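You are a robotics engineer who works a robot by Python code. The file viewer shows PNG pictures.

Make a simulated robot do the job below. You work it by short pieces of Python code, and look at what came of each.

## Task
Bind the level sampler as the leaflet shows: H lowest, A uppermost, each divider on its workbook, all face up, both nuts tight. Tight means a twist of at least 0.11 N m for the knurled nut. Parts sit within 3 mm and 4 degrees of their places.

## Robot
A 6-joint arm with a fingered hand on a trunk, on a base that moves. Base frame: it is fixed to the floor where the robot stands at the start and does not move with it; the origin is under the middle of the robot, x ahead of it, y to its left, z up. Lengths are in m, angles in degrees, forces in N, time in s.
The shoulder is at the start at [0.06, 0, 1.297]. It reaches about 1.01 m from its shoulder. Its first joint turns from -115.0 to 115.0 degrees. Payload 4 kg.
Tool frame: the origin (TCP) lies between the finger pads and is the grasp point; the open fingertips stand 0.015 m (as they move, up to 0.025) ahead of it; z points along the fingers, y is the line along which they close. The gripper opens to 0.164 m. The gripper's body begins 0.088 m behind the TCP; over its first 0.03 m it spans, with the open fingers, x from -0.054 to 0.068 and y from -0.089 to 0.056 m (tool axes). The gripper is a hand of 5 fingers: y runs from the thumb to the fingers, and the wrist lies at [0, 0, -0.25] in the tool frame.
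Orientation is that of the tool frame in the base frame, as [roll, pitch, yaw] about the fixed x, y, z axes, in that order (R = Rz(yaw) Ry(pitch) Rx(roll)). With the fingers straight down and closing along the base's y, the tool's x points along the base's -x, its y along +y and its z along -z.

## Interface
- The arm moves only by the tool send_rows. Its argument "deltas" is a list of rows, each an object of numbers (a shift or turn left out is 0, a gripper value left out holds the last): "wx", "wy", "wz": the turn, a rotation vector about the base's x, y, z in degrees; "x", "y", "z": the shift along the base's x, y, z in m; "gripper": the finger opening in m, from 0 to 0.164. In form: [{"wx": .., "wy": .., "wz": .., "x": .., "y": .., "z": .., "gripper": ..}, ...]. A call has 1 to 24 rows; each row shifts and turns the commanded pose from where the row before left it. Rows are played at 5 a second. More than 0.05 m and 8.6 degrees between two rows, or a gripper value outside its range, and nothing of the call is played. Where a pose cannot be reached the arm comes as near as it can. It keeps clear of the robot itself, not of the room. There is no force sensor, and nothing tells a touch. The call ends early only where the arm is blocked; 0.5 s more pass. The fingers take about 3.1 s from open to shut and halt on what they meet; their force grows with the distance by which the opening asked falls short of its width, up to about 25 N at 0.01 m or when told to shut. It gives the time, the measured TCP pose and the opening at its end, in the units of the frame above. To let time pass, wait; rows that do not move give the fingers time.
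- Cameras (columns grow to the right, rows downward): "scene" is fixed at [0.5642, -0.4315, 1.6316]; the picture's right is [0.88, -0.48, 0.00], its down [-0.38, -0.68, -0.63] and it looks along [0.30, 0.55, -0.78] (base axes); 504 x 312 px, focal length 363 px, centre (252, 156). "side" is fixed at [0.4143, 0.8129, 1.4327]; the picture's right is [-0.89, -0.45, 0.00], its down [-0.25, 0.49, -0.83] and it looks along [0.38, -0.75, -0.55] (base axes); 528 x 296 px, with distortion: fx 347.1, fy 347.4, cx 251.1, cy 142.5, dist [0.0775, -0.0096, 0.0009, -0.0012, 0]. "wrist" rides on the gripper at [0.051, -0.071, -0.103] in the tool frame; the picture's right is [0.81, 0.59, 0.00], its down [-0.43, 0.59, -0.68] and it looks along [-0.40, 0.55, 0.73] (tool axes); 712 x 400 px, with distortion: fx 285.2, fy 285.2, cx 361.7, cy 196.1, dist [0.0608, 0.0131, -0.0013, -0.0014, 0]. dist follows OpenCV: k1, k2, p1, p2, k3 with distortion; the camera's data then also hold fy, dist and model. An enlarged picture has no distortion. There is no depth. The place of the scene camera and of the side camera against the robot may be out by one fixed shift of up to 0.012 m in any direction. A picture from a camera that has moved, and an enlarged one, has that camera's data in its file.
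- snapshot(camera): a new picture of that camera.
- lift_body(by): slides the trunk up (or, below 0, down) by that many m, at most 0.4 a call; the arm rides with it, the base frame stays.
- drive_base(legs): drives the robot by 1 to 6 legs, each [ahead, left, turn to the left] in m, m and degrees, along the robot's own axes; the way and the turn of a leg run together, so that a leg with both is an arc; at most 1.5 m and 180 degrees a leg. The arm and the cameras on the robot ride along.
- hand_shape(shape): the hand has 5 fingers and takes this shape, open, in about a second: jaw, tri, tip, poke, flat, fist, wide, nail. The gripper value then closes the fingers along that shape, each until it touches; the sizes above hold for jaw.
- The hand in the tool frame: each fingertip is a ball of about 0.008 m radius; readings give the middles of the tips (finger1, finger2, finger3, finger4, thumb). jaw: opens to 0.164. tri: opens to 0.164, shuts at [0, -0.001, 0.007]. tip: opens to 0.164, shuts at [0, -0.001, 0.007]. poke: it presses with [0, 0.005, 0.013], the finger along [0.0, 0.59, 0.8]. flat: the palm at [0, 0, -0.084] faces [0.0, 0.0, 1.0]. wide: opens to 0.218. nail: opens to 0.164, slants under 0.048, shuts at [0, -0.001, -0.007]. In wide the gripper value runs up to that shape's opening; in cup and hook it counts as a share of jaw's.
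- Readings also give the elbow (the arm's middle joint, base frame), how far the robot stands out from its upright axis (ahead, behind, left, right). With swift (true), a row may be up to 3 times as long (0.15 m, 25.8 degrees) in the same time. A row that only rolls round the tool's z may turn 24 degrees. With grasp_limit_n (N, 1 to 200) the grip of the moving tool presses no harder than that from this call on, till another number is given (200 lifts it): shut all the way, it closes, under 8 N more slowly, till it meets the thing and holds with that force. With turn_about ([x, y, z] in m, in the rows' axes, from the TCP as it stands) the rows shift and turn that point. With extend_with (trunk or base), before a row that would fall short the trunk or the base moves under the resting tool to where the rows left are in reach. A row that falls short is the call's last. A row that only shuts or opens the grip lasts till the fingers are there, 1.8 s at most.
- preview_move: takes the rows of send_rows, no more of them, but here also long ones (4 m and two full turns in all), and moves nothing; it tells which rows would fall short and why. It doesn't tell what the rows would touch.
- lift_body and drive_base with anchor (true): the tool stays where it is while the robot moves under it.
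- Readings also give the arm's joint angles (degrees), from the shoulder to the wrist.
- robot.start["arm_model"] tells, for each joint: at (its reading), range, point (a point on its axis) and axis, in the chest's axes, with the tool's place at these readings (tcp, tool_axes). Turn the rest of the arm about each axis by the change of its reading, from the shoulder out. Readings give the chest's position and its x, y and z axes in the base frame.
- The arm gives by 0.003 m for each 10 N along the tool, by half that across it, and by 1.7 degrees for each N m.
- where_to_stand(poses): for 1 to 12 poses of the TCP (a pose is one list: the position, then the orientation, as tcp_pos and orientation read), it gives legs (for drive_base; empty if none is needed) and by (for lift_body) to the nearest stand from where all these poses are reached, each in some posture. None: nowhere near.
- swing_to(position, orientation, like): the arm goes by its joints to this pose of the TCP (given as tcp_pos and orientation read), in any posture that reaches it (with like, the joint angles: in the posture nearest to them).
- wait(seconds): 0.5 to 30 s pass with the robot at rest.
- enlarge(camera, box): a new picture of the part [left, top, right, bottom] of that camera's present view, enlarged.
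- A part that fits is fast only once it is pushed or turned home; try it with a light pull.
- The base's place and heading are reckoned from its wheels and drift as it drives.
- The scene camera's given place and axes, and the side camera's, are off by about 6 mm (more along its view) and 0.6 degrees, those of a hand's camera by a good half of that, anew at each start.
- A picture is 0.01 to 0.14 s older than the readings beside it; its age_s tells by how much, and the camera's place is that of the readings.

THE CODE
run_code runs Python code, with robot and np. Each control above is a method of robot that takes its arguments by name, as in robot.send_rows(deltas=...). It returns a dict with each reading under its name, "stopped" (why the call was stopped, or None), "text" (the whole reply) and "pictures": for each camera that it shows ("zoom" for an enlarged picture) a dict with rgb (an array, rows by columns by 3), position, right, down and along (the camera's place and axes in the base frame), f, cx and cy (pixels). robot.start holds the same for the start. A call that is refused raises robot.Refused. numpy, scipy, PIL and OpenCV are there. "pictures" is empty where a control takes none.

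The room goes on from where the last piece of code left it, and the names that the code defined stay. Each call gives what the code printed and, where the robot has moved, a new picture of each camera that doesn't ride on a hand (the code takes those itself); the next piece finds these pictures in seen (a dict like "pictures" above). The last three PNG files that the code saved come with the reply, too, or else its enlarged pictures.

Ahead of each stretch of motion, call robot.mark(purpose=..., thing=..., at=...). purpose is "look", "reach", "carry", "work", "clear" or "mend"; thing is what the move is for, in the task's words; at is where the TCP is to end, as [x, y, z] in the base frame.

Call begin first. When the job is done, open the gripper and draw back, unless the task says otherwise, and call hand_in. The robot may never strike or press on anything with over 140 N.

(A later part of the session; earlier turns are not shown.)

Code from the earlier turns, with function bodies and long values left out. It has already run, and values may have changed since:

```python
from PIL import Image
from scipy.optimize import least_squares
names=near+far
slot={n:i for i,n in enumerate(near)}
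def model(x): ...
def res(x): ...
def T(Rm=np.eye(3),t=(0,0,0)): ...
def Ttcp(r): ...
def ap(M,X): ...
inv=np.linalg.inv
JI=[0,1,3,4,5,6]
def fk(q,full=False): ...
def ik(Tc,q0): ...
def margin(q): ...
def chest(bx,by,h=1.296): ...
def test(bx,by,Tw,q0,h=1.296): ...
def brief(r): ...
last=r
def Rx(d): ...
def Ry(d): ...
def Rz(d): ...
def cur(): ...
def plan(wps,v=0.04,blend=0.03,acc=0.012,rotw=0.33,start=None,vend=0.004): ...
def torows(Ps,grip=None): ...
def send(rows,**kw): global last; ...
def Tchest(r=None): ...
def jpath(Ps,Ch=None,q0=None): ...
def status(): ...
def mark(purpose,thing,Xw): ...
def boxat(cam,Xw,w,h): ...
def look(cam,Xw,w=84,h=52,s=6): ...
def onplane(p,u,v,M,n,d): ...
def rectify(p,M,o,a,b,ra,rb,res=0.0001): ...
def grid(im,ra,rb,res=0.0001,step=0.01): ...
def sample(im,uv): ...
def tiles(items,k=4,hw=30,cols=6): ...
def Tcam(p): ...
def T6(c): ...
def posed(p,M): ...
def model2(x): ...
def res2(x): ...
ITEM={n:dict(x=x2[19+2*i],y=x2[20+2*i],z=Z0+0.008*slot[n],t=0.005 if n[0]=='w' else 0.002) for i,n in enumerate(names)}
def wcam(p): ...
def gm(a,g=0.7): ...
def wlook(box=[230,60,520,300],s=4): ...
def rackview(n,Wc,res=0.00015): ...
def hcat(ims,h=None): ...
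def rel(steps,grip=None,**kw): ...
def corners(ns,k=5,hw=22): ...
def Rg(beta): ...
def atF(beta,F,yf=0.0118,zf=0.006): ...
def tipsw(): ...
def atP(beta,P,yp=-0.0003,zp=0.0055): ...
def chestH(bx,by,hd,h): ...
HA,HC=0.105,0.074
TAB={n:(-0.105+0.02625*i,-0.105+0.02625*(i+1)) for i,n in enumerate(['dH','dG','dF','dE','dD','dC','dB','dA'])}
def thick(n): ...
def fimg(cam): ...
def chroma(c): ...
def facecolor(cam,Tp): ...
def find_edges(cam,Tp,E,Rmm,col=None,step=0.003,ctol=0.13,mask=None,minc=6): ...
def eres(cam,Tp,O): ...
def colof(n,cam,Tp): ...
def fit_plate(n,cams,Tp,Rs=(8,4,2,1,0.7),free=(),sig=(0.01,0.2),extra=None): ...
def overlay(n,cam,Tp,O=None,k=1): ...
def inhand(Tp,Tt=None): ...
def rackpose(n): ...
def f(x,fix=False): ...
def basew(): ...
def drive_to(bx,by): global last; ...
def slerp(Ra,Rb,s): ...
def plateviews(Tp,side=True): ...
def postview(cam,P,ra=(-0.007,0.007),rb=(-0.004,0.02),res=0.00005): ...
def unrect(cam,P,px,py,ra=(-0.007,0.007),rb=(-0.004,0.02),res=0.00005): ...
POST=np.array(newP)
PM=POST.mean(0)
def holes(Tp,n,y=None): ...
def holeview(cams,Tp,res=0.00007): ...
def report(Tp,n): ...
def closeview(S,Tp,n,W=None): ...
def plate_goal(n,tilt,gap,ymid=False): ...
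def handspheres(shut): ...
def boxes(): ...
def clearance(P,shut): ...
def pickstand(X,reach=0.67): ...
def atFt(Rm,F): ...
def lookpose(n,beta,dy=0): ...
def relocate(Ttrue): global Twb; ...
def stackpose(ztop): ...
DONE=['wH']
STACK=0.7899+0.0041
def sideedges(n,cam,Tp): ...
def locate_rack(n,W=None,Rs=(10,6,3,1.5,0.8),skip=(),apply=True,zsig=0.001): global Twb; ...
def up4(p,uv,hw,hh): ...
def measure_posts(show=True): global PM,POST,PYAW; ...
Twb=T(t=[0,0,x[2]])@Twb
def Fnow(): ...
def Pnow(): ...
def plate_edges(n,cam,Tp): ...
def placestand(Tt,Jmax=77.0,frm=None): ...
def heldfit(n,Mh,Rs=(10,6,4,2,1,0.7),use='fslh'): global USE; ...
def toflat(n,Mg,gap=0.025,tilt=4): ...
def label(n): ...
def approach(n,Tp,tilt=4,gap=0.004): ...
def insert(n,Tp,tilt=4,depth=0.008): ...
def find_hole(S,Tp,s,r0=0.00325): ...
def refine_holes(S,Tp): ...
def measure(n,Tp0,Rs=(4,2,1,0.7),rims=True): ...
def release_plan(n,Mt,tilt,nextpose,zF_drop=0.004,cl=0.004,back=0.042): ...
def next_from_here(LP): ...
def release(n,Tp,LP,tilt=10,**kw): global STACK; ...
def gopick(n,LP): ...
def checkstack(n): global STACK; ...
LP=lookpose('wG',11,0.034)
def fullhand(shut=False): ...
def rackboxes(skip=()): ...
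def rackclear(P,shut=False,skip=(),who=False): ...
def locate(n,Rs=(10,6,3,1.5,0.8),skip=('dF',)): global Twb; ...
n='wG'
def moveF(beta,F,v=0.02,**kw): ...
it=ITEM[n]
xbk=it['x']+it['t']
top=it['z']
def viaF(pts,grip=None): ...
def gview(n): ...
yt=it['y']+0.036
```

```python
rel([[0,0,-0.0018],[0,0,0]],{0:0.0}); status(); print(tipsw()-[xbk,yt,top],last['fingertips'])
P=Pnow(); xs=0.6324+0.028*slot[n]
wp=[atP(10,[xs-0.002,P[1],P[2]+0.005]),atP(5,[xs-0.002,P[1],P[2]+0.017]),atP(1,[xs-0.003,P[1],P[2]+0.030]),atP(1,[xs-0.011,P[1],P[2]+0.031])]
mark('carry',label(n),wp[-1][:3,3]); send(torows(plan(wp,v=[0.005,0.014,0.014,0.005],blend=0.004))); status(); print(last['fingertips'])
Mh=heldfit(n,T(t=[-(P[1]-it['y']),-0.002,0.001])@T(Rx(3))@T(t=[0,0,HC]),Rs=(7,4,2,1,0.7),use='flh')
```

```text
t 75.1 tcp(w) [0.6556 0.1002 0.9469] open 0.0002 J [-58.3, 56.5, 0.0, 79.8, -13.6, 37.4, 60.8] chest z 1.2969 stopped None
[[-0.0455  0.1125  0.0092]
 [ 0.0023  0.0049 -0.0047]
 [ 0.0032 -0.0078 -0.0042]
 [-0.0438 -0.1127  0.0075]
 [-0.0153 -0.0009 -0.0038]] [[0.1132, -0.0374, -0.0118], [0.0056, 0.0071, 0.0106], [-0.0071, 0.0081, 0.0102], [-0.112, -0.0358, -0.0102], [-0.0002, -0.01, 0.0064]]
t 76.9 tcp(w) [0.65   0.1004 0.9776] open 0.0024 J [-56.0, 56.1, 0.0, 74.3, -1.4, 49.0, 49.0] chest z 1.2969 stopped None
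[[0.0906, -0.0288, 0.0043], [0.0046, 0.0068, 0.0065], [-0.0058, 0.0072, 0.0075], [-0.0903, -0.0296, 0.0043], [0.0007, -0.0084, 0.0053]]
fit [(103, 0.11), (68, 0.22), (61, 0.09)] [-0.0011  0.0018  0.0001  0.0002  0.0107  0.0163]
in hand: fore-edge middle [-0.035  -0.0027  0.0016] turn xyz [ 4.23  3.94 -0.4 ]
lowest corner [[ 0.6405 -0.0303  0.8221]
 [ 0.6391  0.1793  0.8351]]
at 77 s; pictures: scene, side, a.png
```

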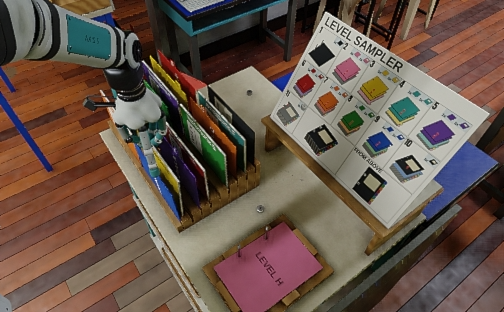

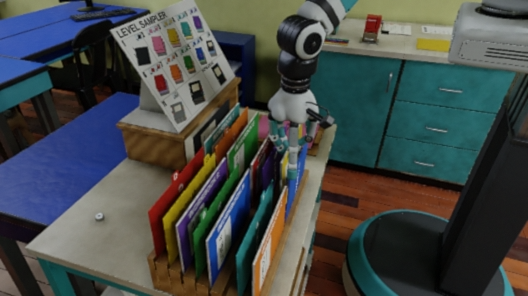

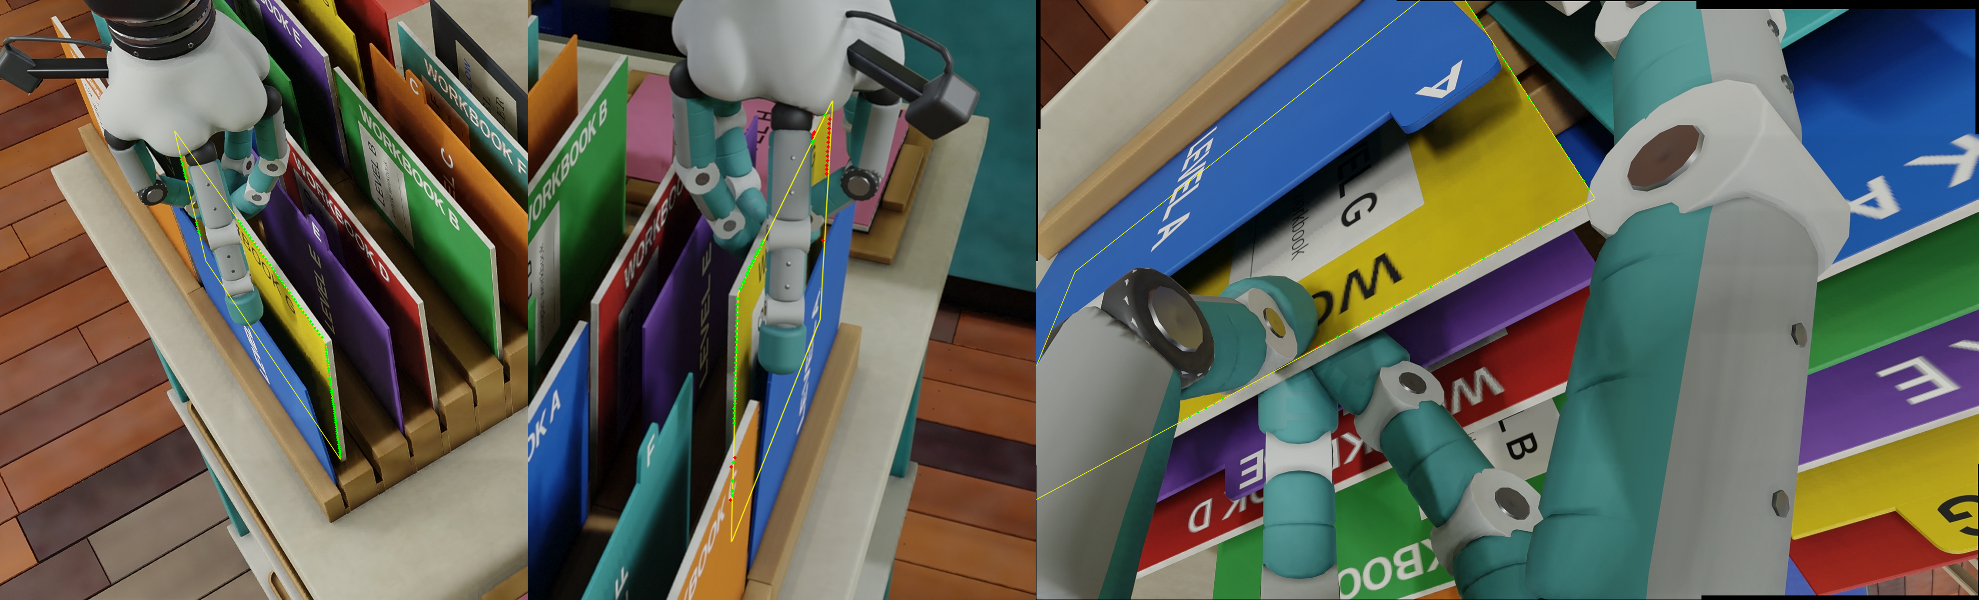

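```python
ITEM['dE']['x']=0.6900; ITEM['dF']['x']=0.6618
Tp=cur()@Mh; P=Pnow(); zb=0.8195+0.008*(slot[n]-1)
A_=T(t=P)@T(Rx(3.9))@T(t=-P)@cur(); low=ap(A_@Mh,np.array([[-HA,0,HC],[HA,0,HC]])); print(low)
A_[2,3]-=low[:,2].mean()-zb; A_[0,3]-=0.001
B_=T(Rg(0),[0.647,(A_@Mh)[1,3],zb+0.148-0.011]); print(A_[:3,3],B_[:3,3],rackclear(B_,False,(n,),True),rackclear(B_,True,(n,),True))
PA=plan([A_],v=0.008,vend=0.003); PB=plan([B_],v=0.012,start=A_)
rows=torows(PA)+[dict(gripper=0.015)]+torows(PB)+[dict(gripper=0.0),dict(z=0.0)]; print(len(rows))
mark('reach',label(n),B_[:3,3]); send(rows); status(); print(last['fingertips'])
Mh=heldfit(n,T(t=[0,-0.002,-0.011])@T(Rx(2))@T(t=[0,0,HC]),Rs=(6,4,2,1,0.7),use='flh')
```

```text
[[ 0.6405 -0.0198  0.8136]
 [ 0.6391  0.1884  0.8408]]
[0.649  0.1001 0.9698] [0.647  0.0748 0.9565] (np.float64(0.0054), array([0.63 , 0.17 , 0.934]), array([ 0.   , -0.015,  0.006,  0.011])) (np.float64(0.0019), array([0.63 , 0.17 , 0.947]), array([ 0.092, -0.03 ,  0.004,  0.011]))
10
t 81.0 tcp(w) [0.6481 0.0756 0.9553] open 0.0024 J [-53.9, 55.8, 0.0, 78.7, 0.7, 45.3, 45.5] chest z 1.2968 stopped None
[[0.1061, -0.0351, -0.0052], [0.0058, 0.0071, 0.0073], [-0.0065, 0.0065, 0.0062], [-0.1055, -0.0341, -0.005], [0.0004, -0.0071, 0.0068]]
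fit [(83, 0.11), (72, 0.29), (44, 0.11)] [0.002  0.0003 0.     0.0001 0.0002 0.006 ]
in hand: fore-edge middle [-0.0096 -0.0029 -0.0134] turn xyz [ 1.82  0.92 -0.37]
lowest corner [[ 0.6407 -0.0357  0.8183]
 [ 0.6389  0.1742  0.8232]]
at 81 s; pictures: scene, side, a.png
```

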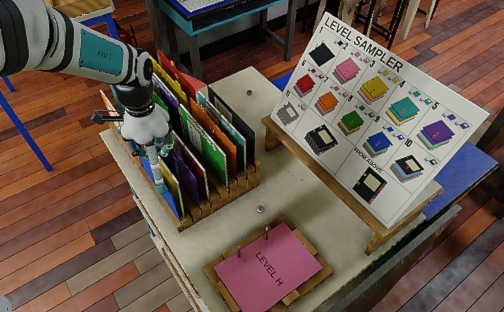

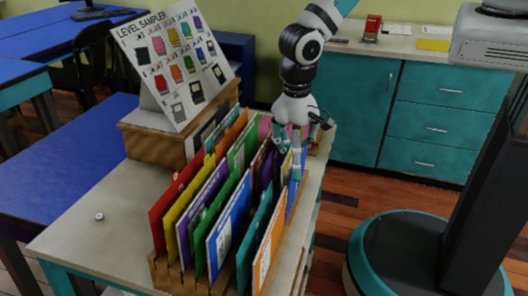

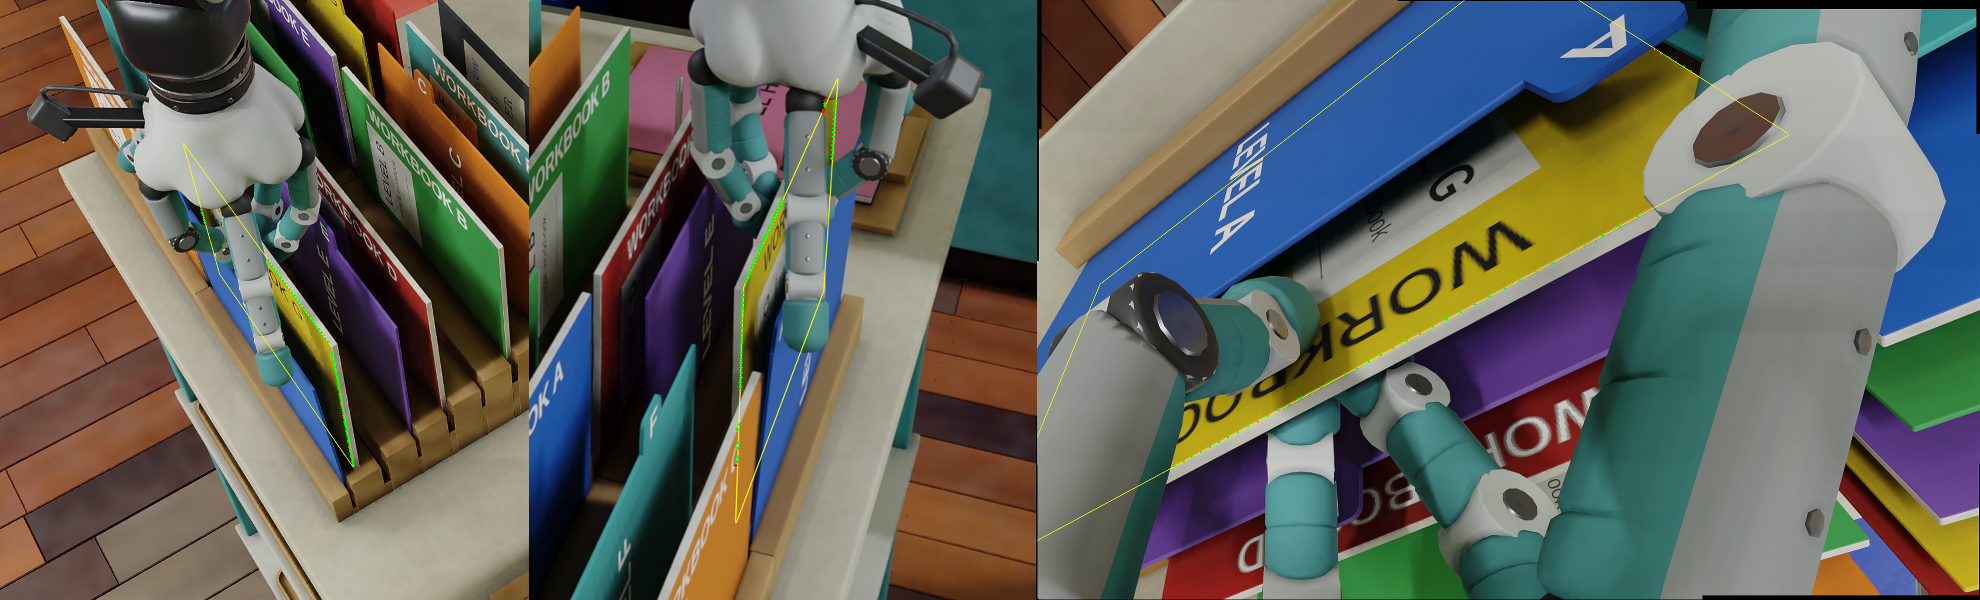

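```python
def liftcarry(n,Mh,Mg,tilt=5,beta=0,gap=0.025):
    """lift, drive, swing flat; Mh: in hand now, Mg: in hand expected when flat"""
    stand=placestand(plate_goal(n,tilt,0.0)@inv(Mg)); sh=stand-basew()[:2,3]; P=Pnow()
    pts=np.array([[a,0,HC] for a in np.linspace(-HA,HA,9)]); bx=rackboxes((n,))[3:]
    L0=atP(beta,P); X=ap(L0@Mh,pts); need=0
    for s in np.linspace(0,1,40):
        Y=X[:,:2]+s*sh
        for lo,hi in bx:
            ins=(Y[:,0]>lo[0]-0.022)&(Y[:,0]<hi[0]+0.022)&(Y[:,1]>lo[1]-0.02)&(Y[:,1]<hi[1]+0.02)
            if ins.any(): need=max(need,hi[2]+0.022-X[ins,2].min())
    need=max(need,0.955-X[:,2].min(),0.05)
    wp=[atP(beta,P+[0,0,0.04]),atP(beta,P+[0,0,need])]; Ps=plan(wp,v=[0.02,0.035],blend=0.01); Q,e,m,dq=jpath(Ps); print('lift',round(need,3),'rows',len(Ps)-1,'margin',round(m,1)); assert e<1e-3 and m>0.5
    mark('carry',label(n),(plate_goal(n,tilt,0.0)@inv(Mg))[:3,3]); send(torows(Ps)); status()
    S=look('scene',(cur()@Mh)[:3,3],150,170); Image.fromarray(overlay(n,S,cur()@Mh)[::2,::2]).save('b.png')
    assert last['opening']<0.006
    drive_to(*stand); assert not last['stopped']
    Ps,ok=toflat(n,Mg,gap=gap,tilt=tilt); assert ok
    send(torows(Ps)); status(); print(last['fingertips'])
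    Tp=measure(n,cur()@Mg,Rs=(14,10,6,4,2,1,0.7))[0]; inhand(Tp); return Tp
Mg=T(t=[-0.008,-0.002,-0.012])@T(Rx(-1))@T(Ry(1))@T(t=[0,0,HC])
Tp=liftcarry(n,Mh,Mg)
```

```text
stand (np.float64(0.36308197356126365), 0.11, np.float64(-0.7354999999999997), array([-25., 102.,  42., 101.,  77.,  36.]))
lift 0.147 rows 8 margin 22.6
t 83.0 tcp(w) [0.6457 0.0751 1.1049] open 0.0021 J [-54.2, 41.6, 0.0, 80.1, 0.1, 58.2, 46.3] chest z 1.2969 stopped None
drive [ 0.0118 -0.3629] -> [ 0.1113 -0.7273] [0.1942, -0.708, -0.9] None
swing rows 19 err 0.0 margin 2.7 plate: lowest 0.883 max x 0.847 max y -0.155
t 90.2 tcp(w) [ 0.7495 -0.3191  0.8938] open 0.0027 J [-24.1, 94.1, 0.0, 53.4, 101.4, 78.3, 32.1] chest z 1.2968 stopped None
[[0.09, -0.0294, 0.0056], [0.0058, 0.0071, 0.0073], [-0.0045, 0.0075, 0.0058], [-0.1005, -0.0316, 0.0002], [0.0004, -0.0071, 0.0068]]
fit [(198, 0.23), (223, 0.25)] []
hole rims vs model (mm) [[-0.66, 0.03], [-0.35, 0.05]] [(np.float64(6.39), 48), (np.float64(6.42), 48)]
holes - posts (mm) [[9.27, 8.13, 18.15], [8.85, 0.73, 18.91]] tilt,roll,yaw [-7.62 -0.04 -5.92]
in hand: fore-edge middle [-0.0122 -0.0018 -0.0039] turn xyz [-3.61  6.31 -0.2 ]
at 90 s; pictures: scene, side, b.png, a.png
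```

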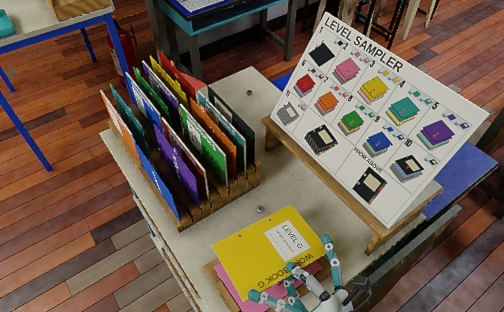

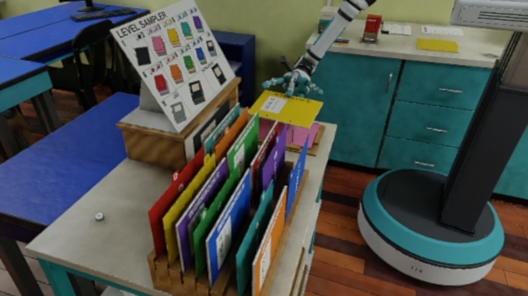

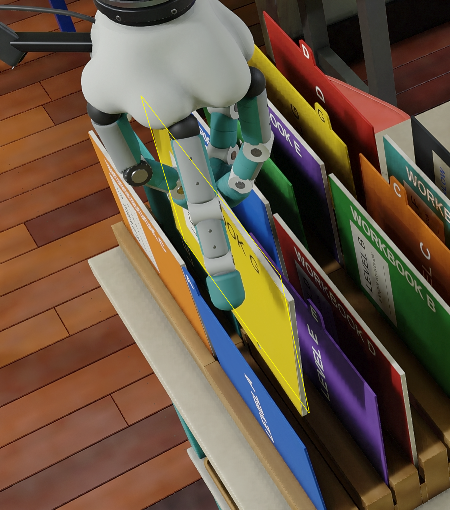

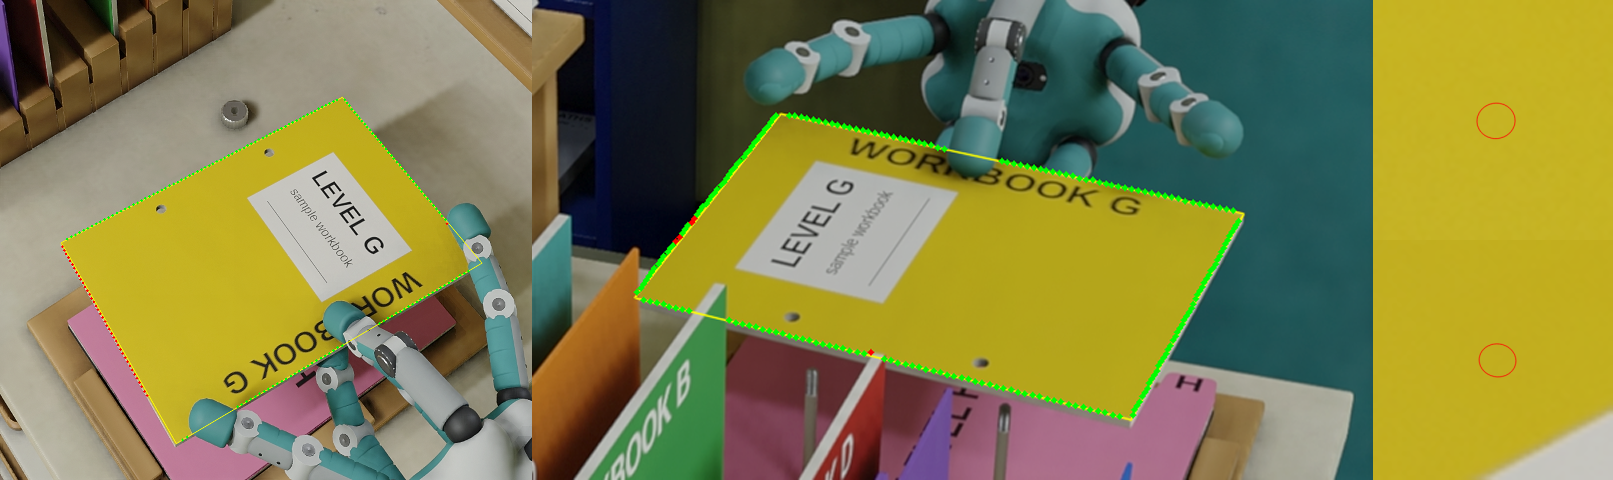

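```python
def wristfit(n,M0,Rs=(6,3,2,1,0.5)):
    """in-hand pose from the hand camera alone, with the face held at the pinch"""
    W=wlook([230,0,712,300],4); fimg(W); c=cur(); x=np.zeros(6)
    for R in Rs:
        P=c@M0@T6(x); O=find_edges(W,P,plate_edges(n,W,P),R,colof(n,W,P))
        def f(x):
            M=M0@T6(x); pin=ap(inv(M),[0,-0.0003,0.006])
            return np.r_[eres(W,c@M,O),[(pin[1]-thick(n)/2)/0.0003]*6,x[:3]/0.02,x[3:]/0.2]
        x=least_squares(f,x,loss='cauchy',f_scale=max(0.8,R*0.6),x_scale=1e-3).x
    M=M0@T6(x); inhand(c@M); print('pinch in plate (a, depth)',(ap(inv(M),[0,0,0.006])+[0,0,HC])[[0,2]]); Image.fromarray(overlay(n,W,c@M,O)[::2,::2]).save('b.png'); return M
Mt=inv(cur())@Tp; Mw=wristfit(n,Mt)
for tl in (5,7,9,11):
    G=plate_goal(n,tl,0.0)@inv(Mt); o=[]
    for Ch in (Tchest(),T(t=[0,-0.025,0])@Tchest(),T(t=[0,0,-0.4])@Tchest()):
        q,e=ik(inv(Ch)@G,np.array(last['joint angles'])[JI]); o.append((q[[2,4]].round(1).tolist(),round(e,4)))
    print(tl,G[:3,3],o)
```

```text
in hand: fore-edge middle [-0.0137 -0.0029 -0.0026] turn xyz [-4.17  5.98 -0.43]
pinch in plate (a, depth) [0.0127 0.0102]
5 [ 0.7526 -0.3239  0.8692] [([26.3, 82.6], np.float64(0.0)), ([15.0, 80.4], np.float64(0.0)), ([81.3, 82.0], np.float64(0.0))]
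7 [ 0.7526 -0.3233  0.8738] [([33.2, 81.3], np.float64(0.0)), ([27.7, 79.5], np.float64(0.0)), ([81.3, 80.6], np.float64(0.0))]
9 [ 0.7526 -0.3226  0.8783] [([38.2, 79.8], np.float64(0.0)), ([33.9, 78.2], np.float64(0.0)), ([81.2, 79.2], np.float64(0.0))]
11 [ 0.7526 -0.3217  0.8827] [([42.2, 78.3], np.float64(0.0)), ([38.5, 76.7], np.float64(0.0)), ([81.0, 77.9], np.float64(0.0))]
at 90 s; pictures: b.png
```

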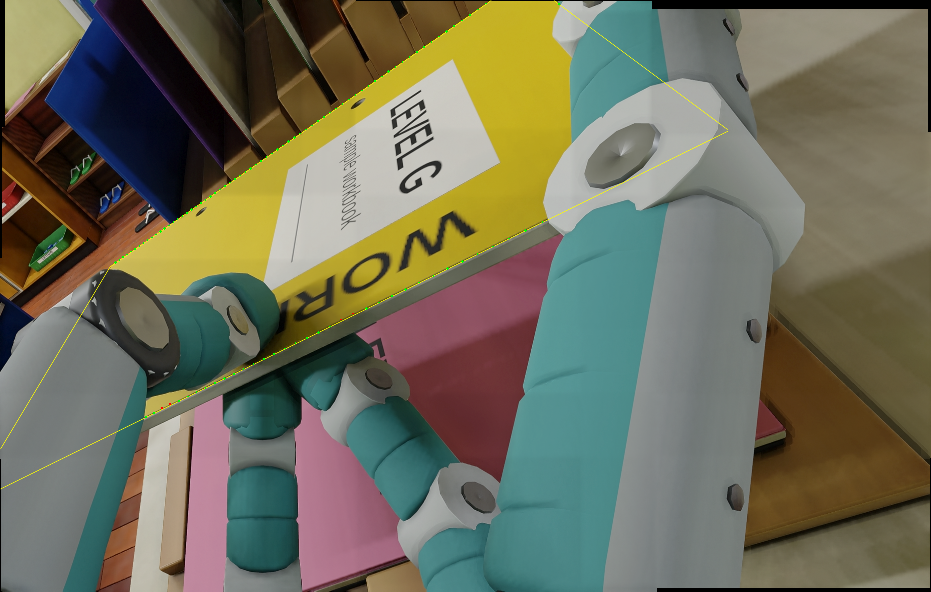

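```python
Tp=approach(n,Tp,tilt=9); inhand(Tp)
```

```text
rows 3 margin 1.1 clear 0.0449
t 91.3 tcp(w) [ 0.7514 -0.3225  0.8828] open 0.0028 J [-23.2, 100.0, 0.0, 41.1, 93.9, 79.9, 39.7] chest z 1.2968 stopped None
fit [(210, 0.32), (201, 0.42)] []
hole rims vs model (mm) [[-0.18, 0.17], [-0.03, 0.06]] [(np.float64(6.26), 48), (np.float64(6.3), 48)]
holes - posts (mm) [[-1.32, -0.48, 2.39], [-1.32, -0.11, 3.17]] tilt,roll,yaw [-9.22 -0.42 -0.36]
in hand: fore-edge middle [-0.0119 -0.0006 -0.0041] turn xyz [-3.69  6.3  -0.54]
at 91 s; pictures: scene, side, a.png
```

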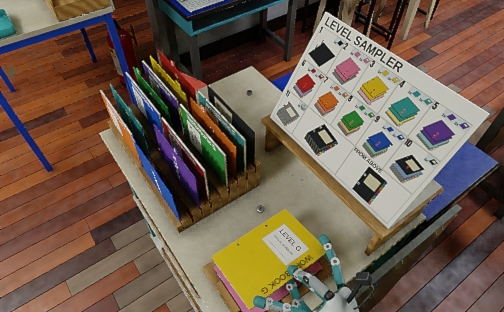

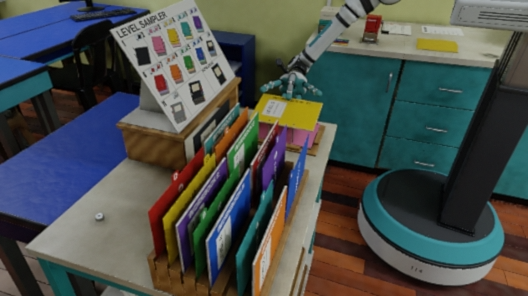

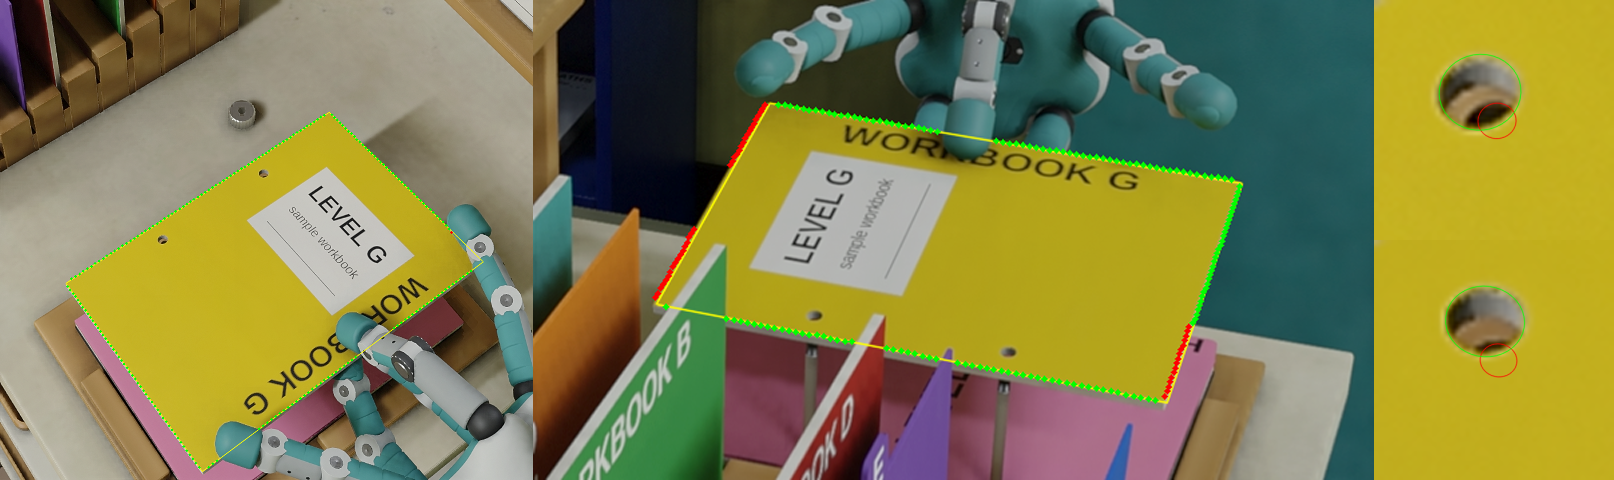

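```python
def insert(n,Tp,tilt=4,depth=0.008):
    Mt=inv(cur())@Tp; g=(holes(Tp,n)-POST)[:,2].min()
    wp=[plate_goal(n,tilt,min(0.002,g-0.0003),True)@inv(Mt),plate_goal(n,tilt,-depth,True)@inv(Mt)]; print('clear',round(clearance(wp[-1],True),4))
    assert clearance(wp[-1],True)>0.001
    mark('carry',label(n),wp[-1][:3,3]); Ps=plan(wp,v=[0.0012,0.003],blend=0.0003,vend=0.001,acc=0.003); send(torows(Ps)); status()
    return measure(n,cur()@Mt,Rs=(6,4,2,1,0.7))[0]
Tp=insert(n,Tp,tilt=9); inhand(Tp)
```

```text
clear 0.0347
t 93.2 tcp(w) [ 0.7543 -0.3216  0.8699] open 0.0027 J [-23.3, 103.1, 0.0, 36.9, 94.2, 79.7, 41.3] chest z 1.2968 stopped None
fit [(211, 0.28), (196, 0.79)] []
hole rims vs model (mm) [[-0.23, 0.01], [0.13, -0.02]] [(np.float64(6.49), 41), (np.float64(6.68), 33)]
holes - posts (mm) [[0.54, -0.22, -7.99], [0.54, -0.07, -8.63]] tilt,roll,yaw [-9.03  0.61 -0.44]
in hand: fore-edge middle [-0.013  -0.0018 -0.0051] turn xyz [-3.63  5.88  0.01]
at 93 s; pictures: scene, side, a.png
```

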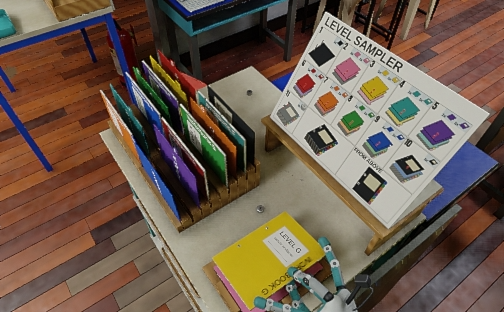

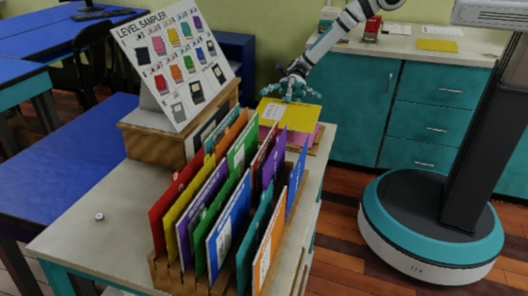

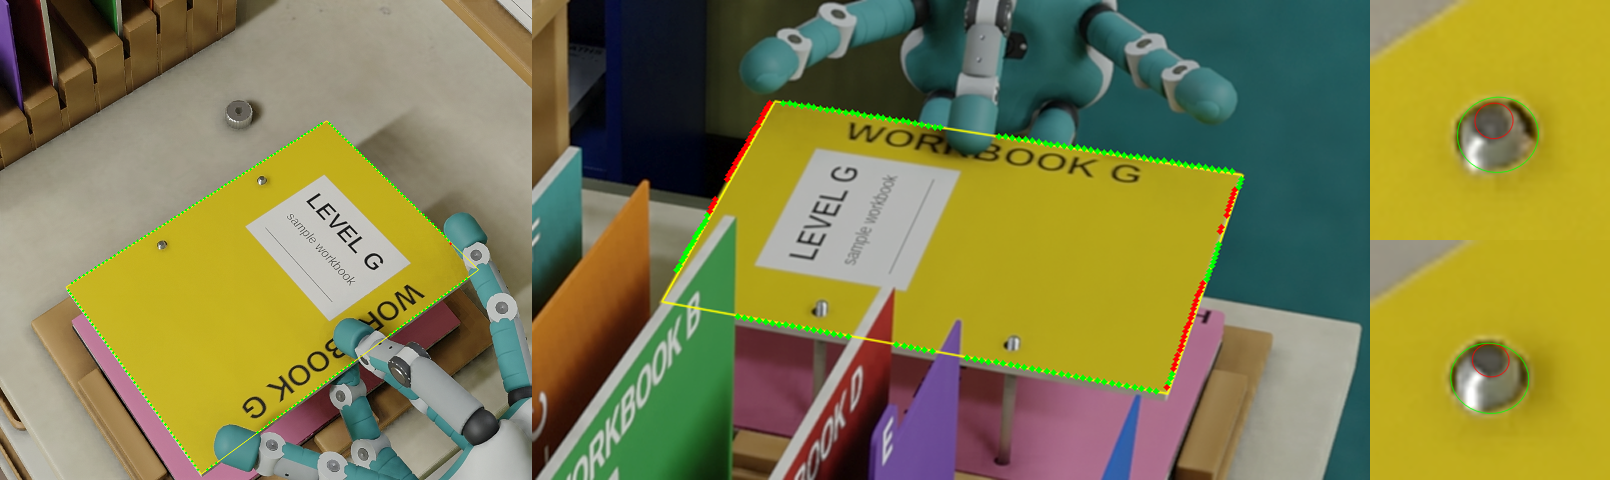

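```python
def release(n,Tp,LP,tilt=10,**kw):
    global STACK
    Mt=inv(cur())@Tp; NP=next_from_here(LP); PA,PB=release_plan(n,Mt,tilt,NP,**kw)
    Q,e,m,dq=jpath(PA+PB[1:]); rc=min(rackclear(p,False,(n,)) for p in PB); sh=LP[:2,3]-NP[:2,3]
    rd=min(rackclear(T(t=[*(s*sh),0])@NP,False,(n,)) for s in np.linspace(0,1,30)); print('min J4',Q[:,2].min().round(),'rack clear',round(rc,3),'on the drive',round(rd,3))
    assert e<1e-3 and m>0.3 and rc>0.012 and rd>0.012
    mark('carry',label(n),PA[-1][:3,3]); send(torows(PA)+[dict(gripper=0.015)]); status(); print('planned',PA[-1][:3,3])
    assert not last['stopped']
    Sx=look('scene',PM+[0,-0.06,-0.04],150,135); Image.fromarray(gm(Sx['rgb'],0.8)[::2,::2]).save('b.png')
    mark('clear',label(n),PB[-1][:3,3]); send(torows(PB)); status()
    DONE.append(n); STACK+=thick(n)
LP=lookpose('dG',10,-0.0656); LP[2,3]+=0.012
release(n,Tp,LP,tilt=11)
```

```text
release: hole gap, tilt [-0.044 11.   ] tcp [ 0.7533 -0.321   0.8387] drop 0.008 rows 5 22 clear [0.0045 0.0046 0.0054 0.0046 0.0037 0.0051 0.0124] joints [0.   1.44 6.59]
min J4 23.0 rack clear 0.068 on the drive 0.037
t 95.7 tcp(w) [ 0.7535 -0.3215  0.8374] open 0.0137 J [-23.4, 111.6, 0.0, 23.9, 92.3, 78.2, 45.6] chest z 1.2968 stopped None
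planned [ 0.7533 -0.321   0.8387]
t 100.6 tcp(w) [ 0.713  -0.3435  1.0485] open 0.0136 J [-46.1, 47.0, 0.0, 80.0, -8.6, 45.5, 43.5] chest z 1.2968 stopped None
at 101 s; pictures: scene, side, b.png
```

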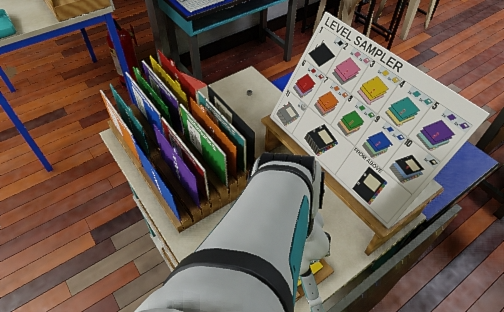

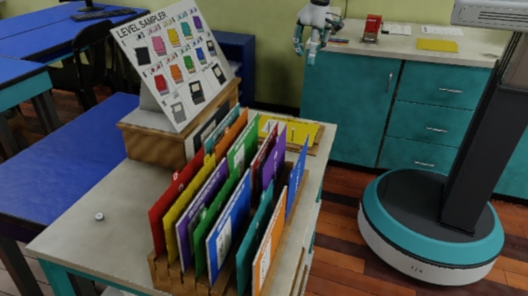

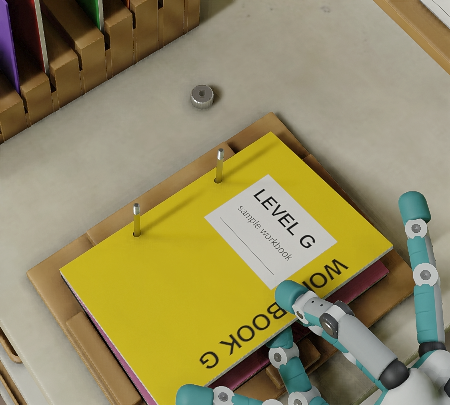

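```python
n='dG'; gopick(n,LP); checkstack('wG'); Wc=locate(n); print(cur()[:3,3]-LP[:3,3],last['fingertips'])
```

```text
drive [0.0026 0.5741] -> [ 0.1985 -0.1612] [0.2123, -0.1355, -1.8] None
t 104.5 tcp(w) [0.8003 0.2187 1.0495] open 0.0136 J [-46.1, 47.0, 0.0, 79.9, -8.5, 45.5, 43.5] chest z 1.2961 stopped None
post match 0.75 [0.48 0.71 0.  ]; post match 0.89 [0.46 0.13 0.  ]; [ 0.7423 -0.1931  0.8554] -0.51 0.0801
fit [(189, 0.45), (167, 0.46)] []
top of wG at 0.8004 expected 0.7997
holes - posts (mm) [[-0.27, -0.63, -58.78], [-0.36, -0.26, -58.6]] tilt,roll,yaw [ 0.38 -0.02 -0.25]
hand is really at (mm) [1.3 2.4 0.9] turn [ 0.06 -0.01  0.11] {'wD': (46, np.float64(0.1)), 'wB': (107, np.float64(0.3)), 'dC': (31, np.float64(0.3)), 'wF': (5, np.float64(-0.0)), 'cov': (48, np.float64(-0.4)), 'wA': (2, np.float64(-0.1)), 'dB': (39, np.float64(0.1)), 'wE': (60, np.float64(-0.1)), 'dG': (56, np.float64(-0.0)), 'dD': (52, np.float64(-0.1))}
[ 0.0077 -0.0038  0.002 ] [[0.1123, -0.0363, -0.0112], [0.0091, 0.0124, 0.0058], [-0.0083, 0.0134, 0.0071], [-0.1099, -0.0364, -0.0085], [-0.0003, -0.0152, 0.0066]]
at 104 s; pictures: scene, side, c.png, a.png
```

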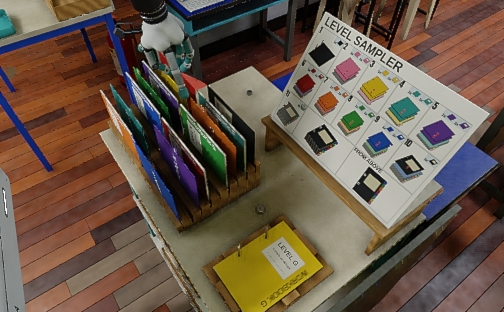

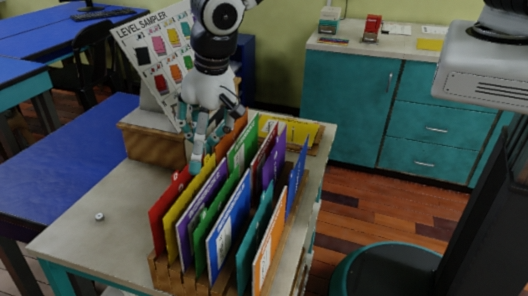

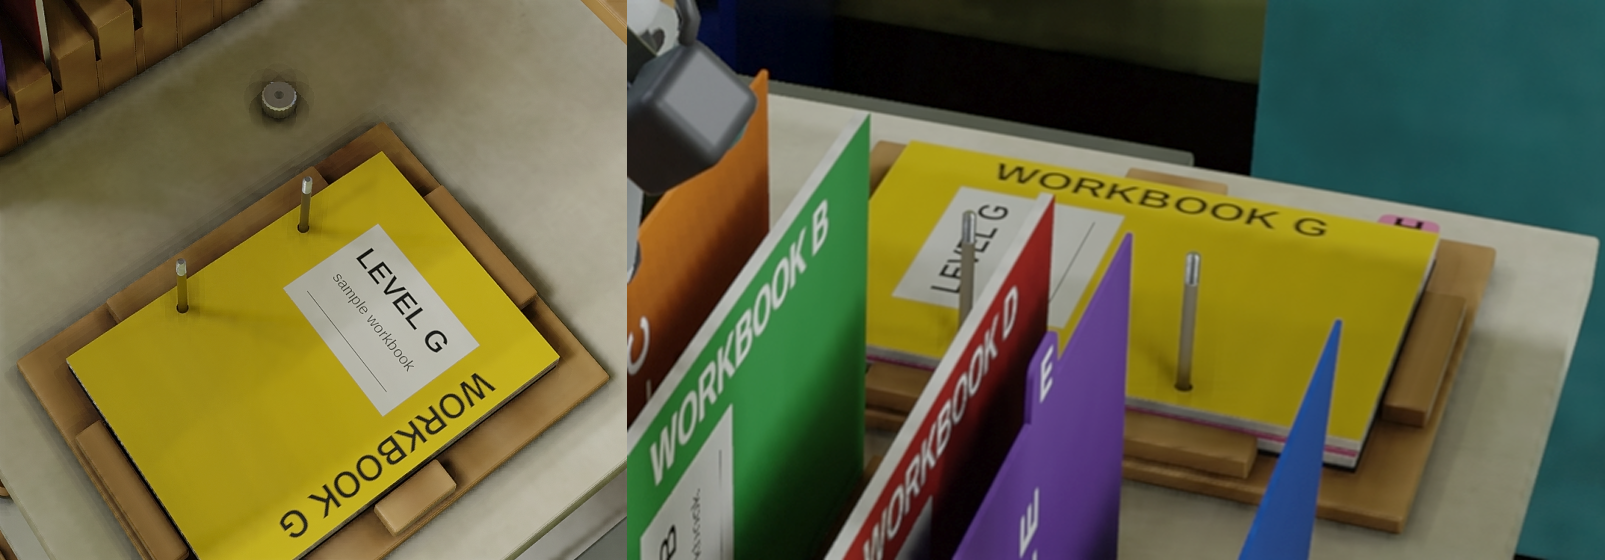

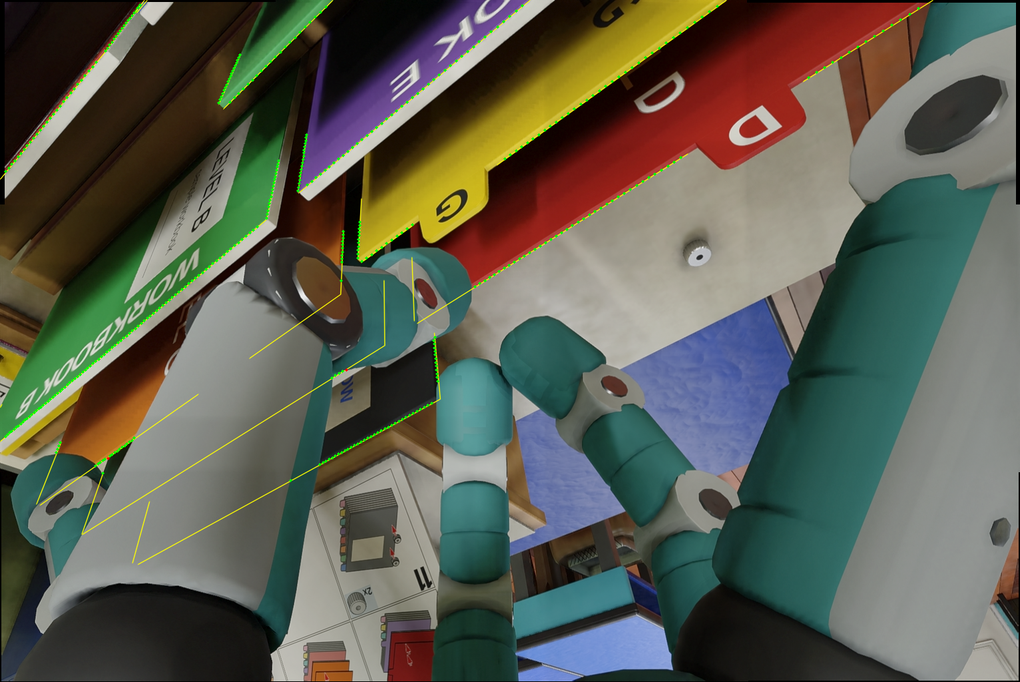

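```python
it=ITEM[n]; xbk=it['x']+it['t']; top=it['z']; yt=it['y']-0.0656
mark('reach',label(n),[xbk,yt,top+0.01]); moveF(10,[xbk+0.0112,yt,top+0.026],v=0.014)
Wc=locate(n,Rs=(3,1.5,0.8)); print(tipsw()-[xbk,yt,top])
F=Fnow(); d=np.array([xbk+0.0098,yt,top+0.0048])-F; c=cur(); G=T(c[:3,:3],c[:3,3]+d); print(rackclear(G,False,(n,),True)); assert np.abs(d[:2]).max()<0.004
send(torows(plan([G],v=0.007,vend=0.002))+[dict(gripper=0.0,z=-0.0012),dict(z=0.0)]); status(); print(tipsw()-[xbk,yt,top],last['fingertips'])
P=Pnow(); xs=0.6324+0.028*slot[n]
wp=[atP(9,[P[0]+0.001,P[1],P[2]+0.005]),atP(7,[xs,P[1],P[2]+0.028]),atP(8,[xs+0.001,P[1],P[2]+0.05])]
mark('carry',label(n),wp[-1][:3,3]); send(torows(plan(wp,v=[0.005,0.016,0.014],blend=0.005))); status(); print(last['fingertips'])
Mh=heldfit(n,T(t=[0,-0.001,0.006])@T(Rx(10))@T(Ry(-1.5))@T(t=[0.0656,0,HC]),Rs=(8,6,4,2,1,0.7),use='flh')
```

```text
t 105.6 tcp(w) [0.7953 0.2258 1.0112] open 0.0136 J [-46.7, 50.4, 0.0, 80.1, -9.2, 42.1, 45.0] chest z 1.2965 stopped None
hand is really at (mm) [-0.5  0.3 -0.1] turn [ 0.09 -0.02  0.14] {'wD': (33, np.float64(-0.0)), 'wB': (31, np.float64(0.3)), 'dC': (29, np.float64(0.3)), 'wF': (17, np.float64(0.1)), 'cov': (45, np.float64(-0.2)), 'wA': (33, np.float64(0.0)), 'dB': (55, np.float64(-0.0)), 'wE': (57, np.float64(-0.2)), 'dG': (49, np.float64(-0.1)), 'dD': (39, np.float64(-0.1))}
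[[-0.0414  0.1135  0.0331]
 [ 0.0094  0.0103  0.025 ]
 [ 0.0107 -0.0071  0.0239]
 [-0.0411 -0.1087  0.0312]
 [-0.0176  0.0009  0.0195]]
(np.float64(-0.0004), array([0.775, 0.395, 0.974]), array([ 0.   , -0.015,  0.006,  0.011]))
t 107.2 tcp(w) [0.7947 0.2237 0.992 ] open 0.0 J [-46.5, 52.2, 0.0, 80.1, -9.5, 40.2, 45.2] chest z 1.2965 stopped None
[[-0.0416  0.1111  0.0142]
 [ 0.0045  0.0063  0.0021]
 [ 0.0045 -0.0071  0.    ]
 [-0.0414 -0.1137  0.0133]
 [-0.0102 -0.0007  0.0001]] [[0.1123, -0.0363, -0.0112], [0.0075, 0.0071, 0.0087], [-0.0059, 0.0067, 0.0108], [-0.1125, -0.0363, -0.0099], [0.0005, -0.0078, 0.0082]]
t 108.7 tcp(w) [0.8021 0.2243 1.0406] open 0.0006 J [-45.7, 48.8, 0.0, 78.0, -6.7, 46.5, 41.9] chest z 1.2965 stopped None
[[0.0915, -0.0299, 0.0048], [0.0058, 0.0059, 0.0067], [-0.0046, 0.0062, 0.0069], [-0.1007, -0.0333, 0.0001], [-0.0003, -0.0052, 0.0056]]
fit [(60, 0.34), (118, 0.14), (44, 0.1)] [-0.0001  0.0005 -0.     -0.0003 -0.0005  0.0058]
in hand: fore-edge middle [ 0.0668 -0.0008  0.007 ] turn xyz [ 8.83 -2.27  0.02]
lowest corner [[0.8006 0.1809 0.8896]
 [0.8012 0.3908 0.8821]]
at 109 s; pictures: scene, side, a.png
```

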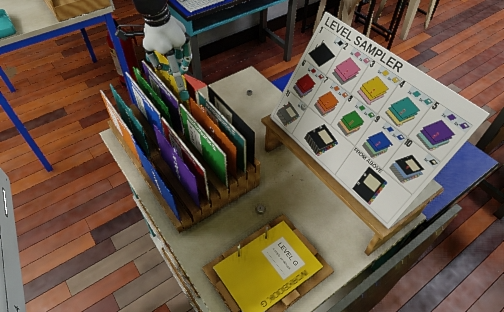

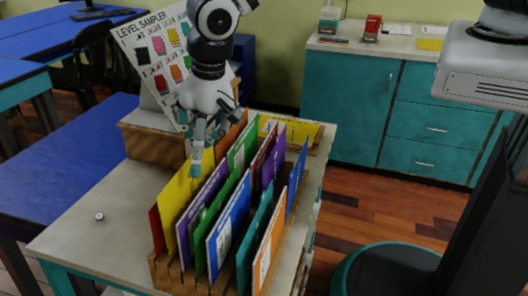

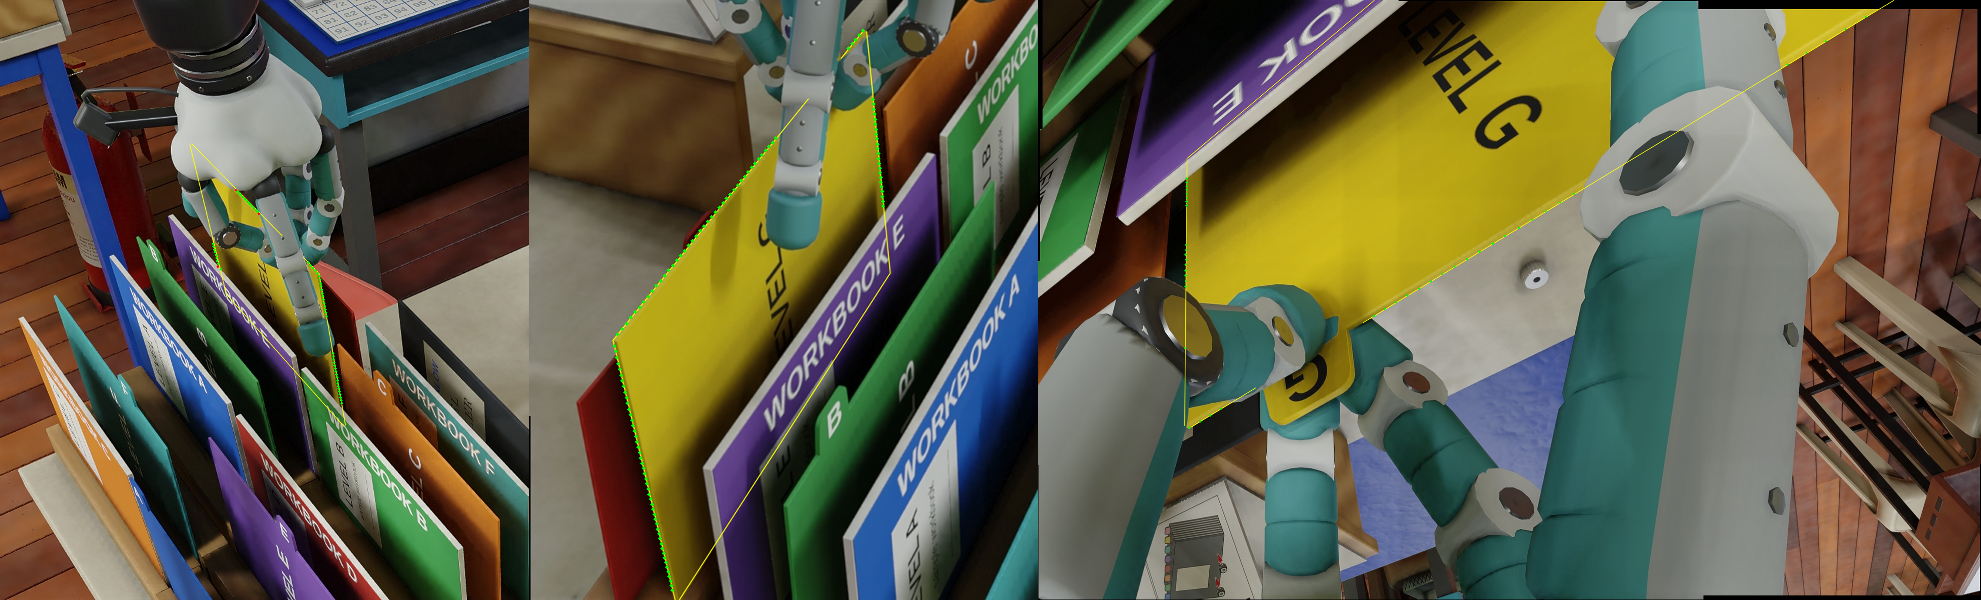

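```python
def liftcarry(n,Mh,Mg,tilt=5,beta=0,gap=0.025,dy=0.0,over=0.022,Jmax=76.0,peek=False):
    """lift, drive, swing flat; Mh: in hand now, Mg: in hand expected when flat"""
    stand=placestand(plate_goal(n,tilt,0.0)@inv(Mg),Jmax); sh=stand-basew()[:2,3]; P=Pnow()
    pts=np.array([[a,0,HC] for a in np.linspace(-HA,HA,9)]); bx=rackboxes((n,))[3:]
    L0=atP(beta,P+[0,dy,0]); X=ap(L0@Mh,pts); need=0
    for s in np.linspace(0,1,40):
        Y=X[:,:2]+s*sh
        for lo,hi in bx:
            ins=(Y[:,0]>lo[0]-0.022)&(Y[:,0]<hi[0]+0.022)&(Y[:,1]>lo[1]-0.02)&(Y[:,1]<hi[1]+0.02)
            if ins.any(): need=max(need,hi[2]+over-X[ins,2].min())
    need=max(need,0.94-X[:,2].min(),0.05)
    wp=[atP(beta,P+[0,dy,0.04]),atP(beta,P+[0,dy,need])]; Ps=plan(wp,v=[0.02,0.035],blend=0.01); Q,e,m,dq=jpath(Ps); print('lift',round(need,3),'rows',len(Ps)-1,'margin',round(m,1)); assert e<1e-3 and m>0.5
    mark('carry',label(n),(plate_goal(n,tilt,0.0)@inv(Mg))[:3,3]); send(torows(Ps)); status()
    assert last['opening']<0.006
    if peek: wristfit(n,Mh)
    drive_to(*stand); assert not last['stopped']
    if peek: wristfit(n,Mh)
    Ps,ok=toflat(n,Mg,gap=gap,tilt=tilt); assert ok
    send(torows(Ps)); status(); print(last['fingertips'])
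    Tp=measure(n,cur()@Mg,Rs=(14,10,6,4,2,1,0.7))[0]; inhand(Tp); return Tp
Mg=T(t=[0,-0.001,0.006])@T(Rx(10))@T(Ry(-3))@T(t=[0.0665,0,HC+0.001])
Tp=liftcarry(n,Mh,Mg,tilt=4,beta=8,dy=0.007,over=0.03)
```

```text
stand (np.float64(0.3990694856307428), 0.19, np.float64(-0.56), array([-7., 78., 99., 92., 76.,  3.]))
lift 0.143 rows 7 margin 18.8
t 110.5 tcp(w) [0.8032 0.2307 1.1849] open 0.0007 J [-46.2, 39.4, 0.0, 72.0, -5.8, 62.4, 40.4] chest z 1.2965 stopped None
drive [ 0.0479 -0.3962] -> [ 0.1892 -0.5549] [0.2464, -0.528, -1.5] None
swing rows 19 err 0.0 margin 4.9 plate: lowest 0.881 max x 0.852 max y 0.008
t 117.3 tcp(w) [ 0.6763 -0.3373  0.893 ] open 0.0007 J [-5.9, 74.3, 0.0, 102.6, 90.5, 75.9, 2.8] chest z 1.2968 stopped None
[[0.09, -0.029, 0.0048], [0.006, 0.0069, 0.0074], [-0.0046, 0.0071, 0.0072], [-0.1007, -0.0333, 0.0001], [0.0001, -0.0034, 0.0041]]
fit [(213, 0.34), (214, 0.35)] []
hole rims vs model (mm) [[-0.37, 0.03], [-0.22, -0.17]] [(np.float64(6.53), 42), (np.float64(6.42), 38)]
holes - posts (mm) [[-1.47, -11.07, 19.69], [-1.61, -11.66, 17.26]] tilt,roll,yaw [-5.03  1.89 -0.85]
in hand: fore-edge middle [0.0627 0.0055 0.003 ] turn xyz [ 9.02 -3.1   1.76]
at 117 s; pictures: scene, side, a.png
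```

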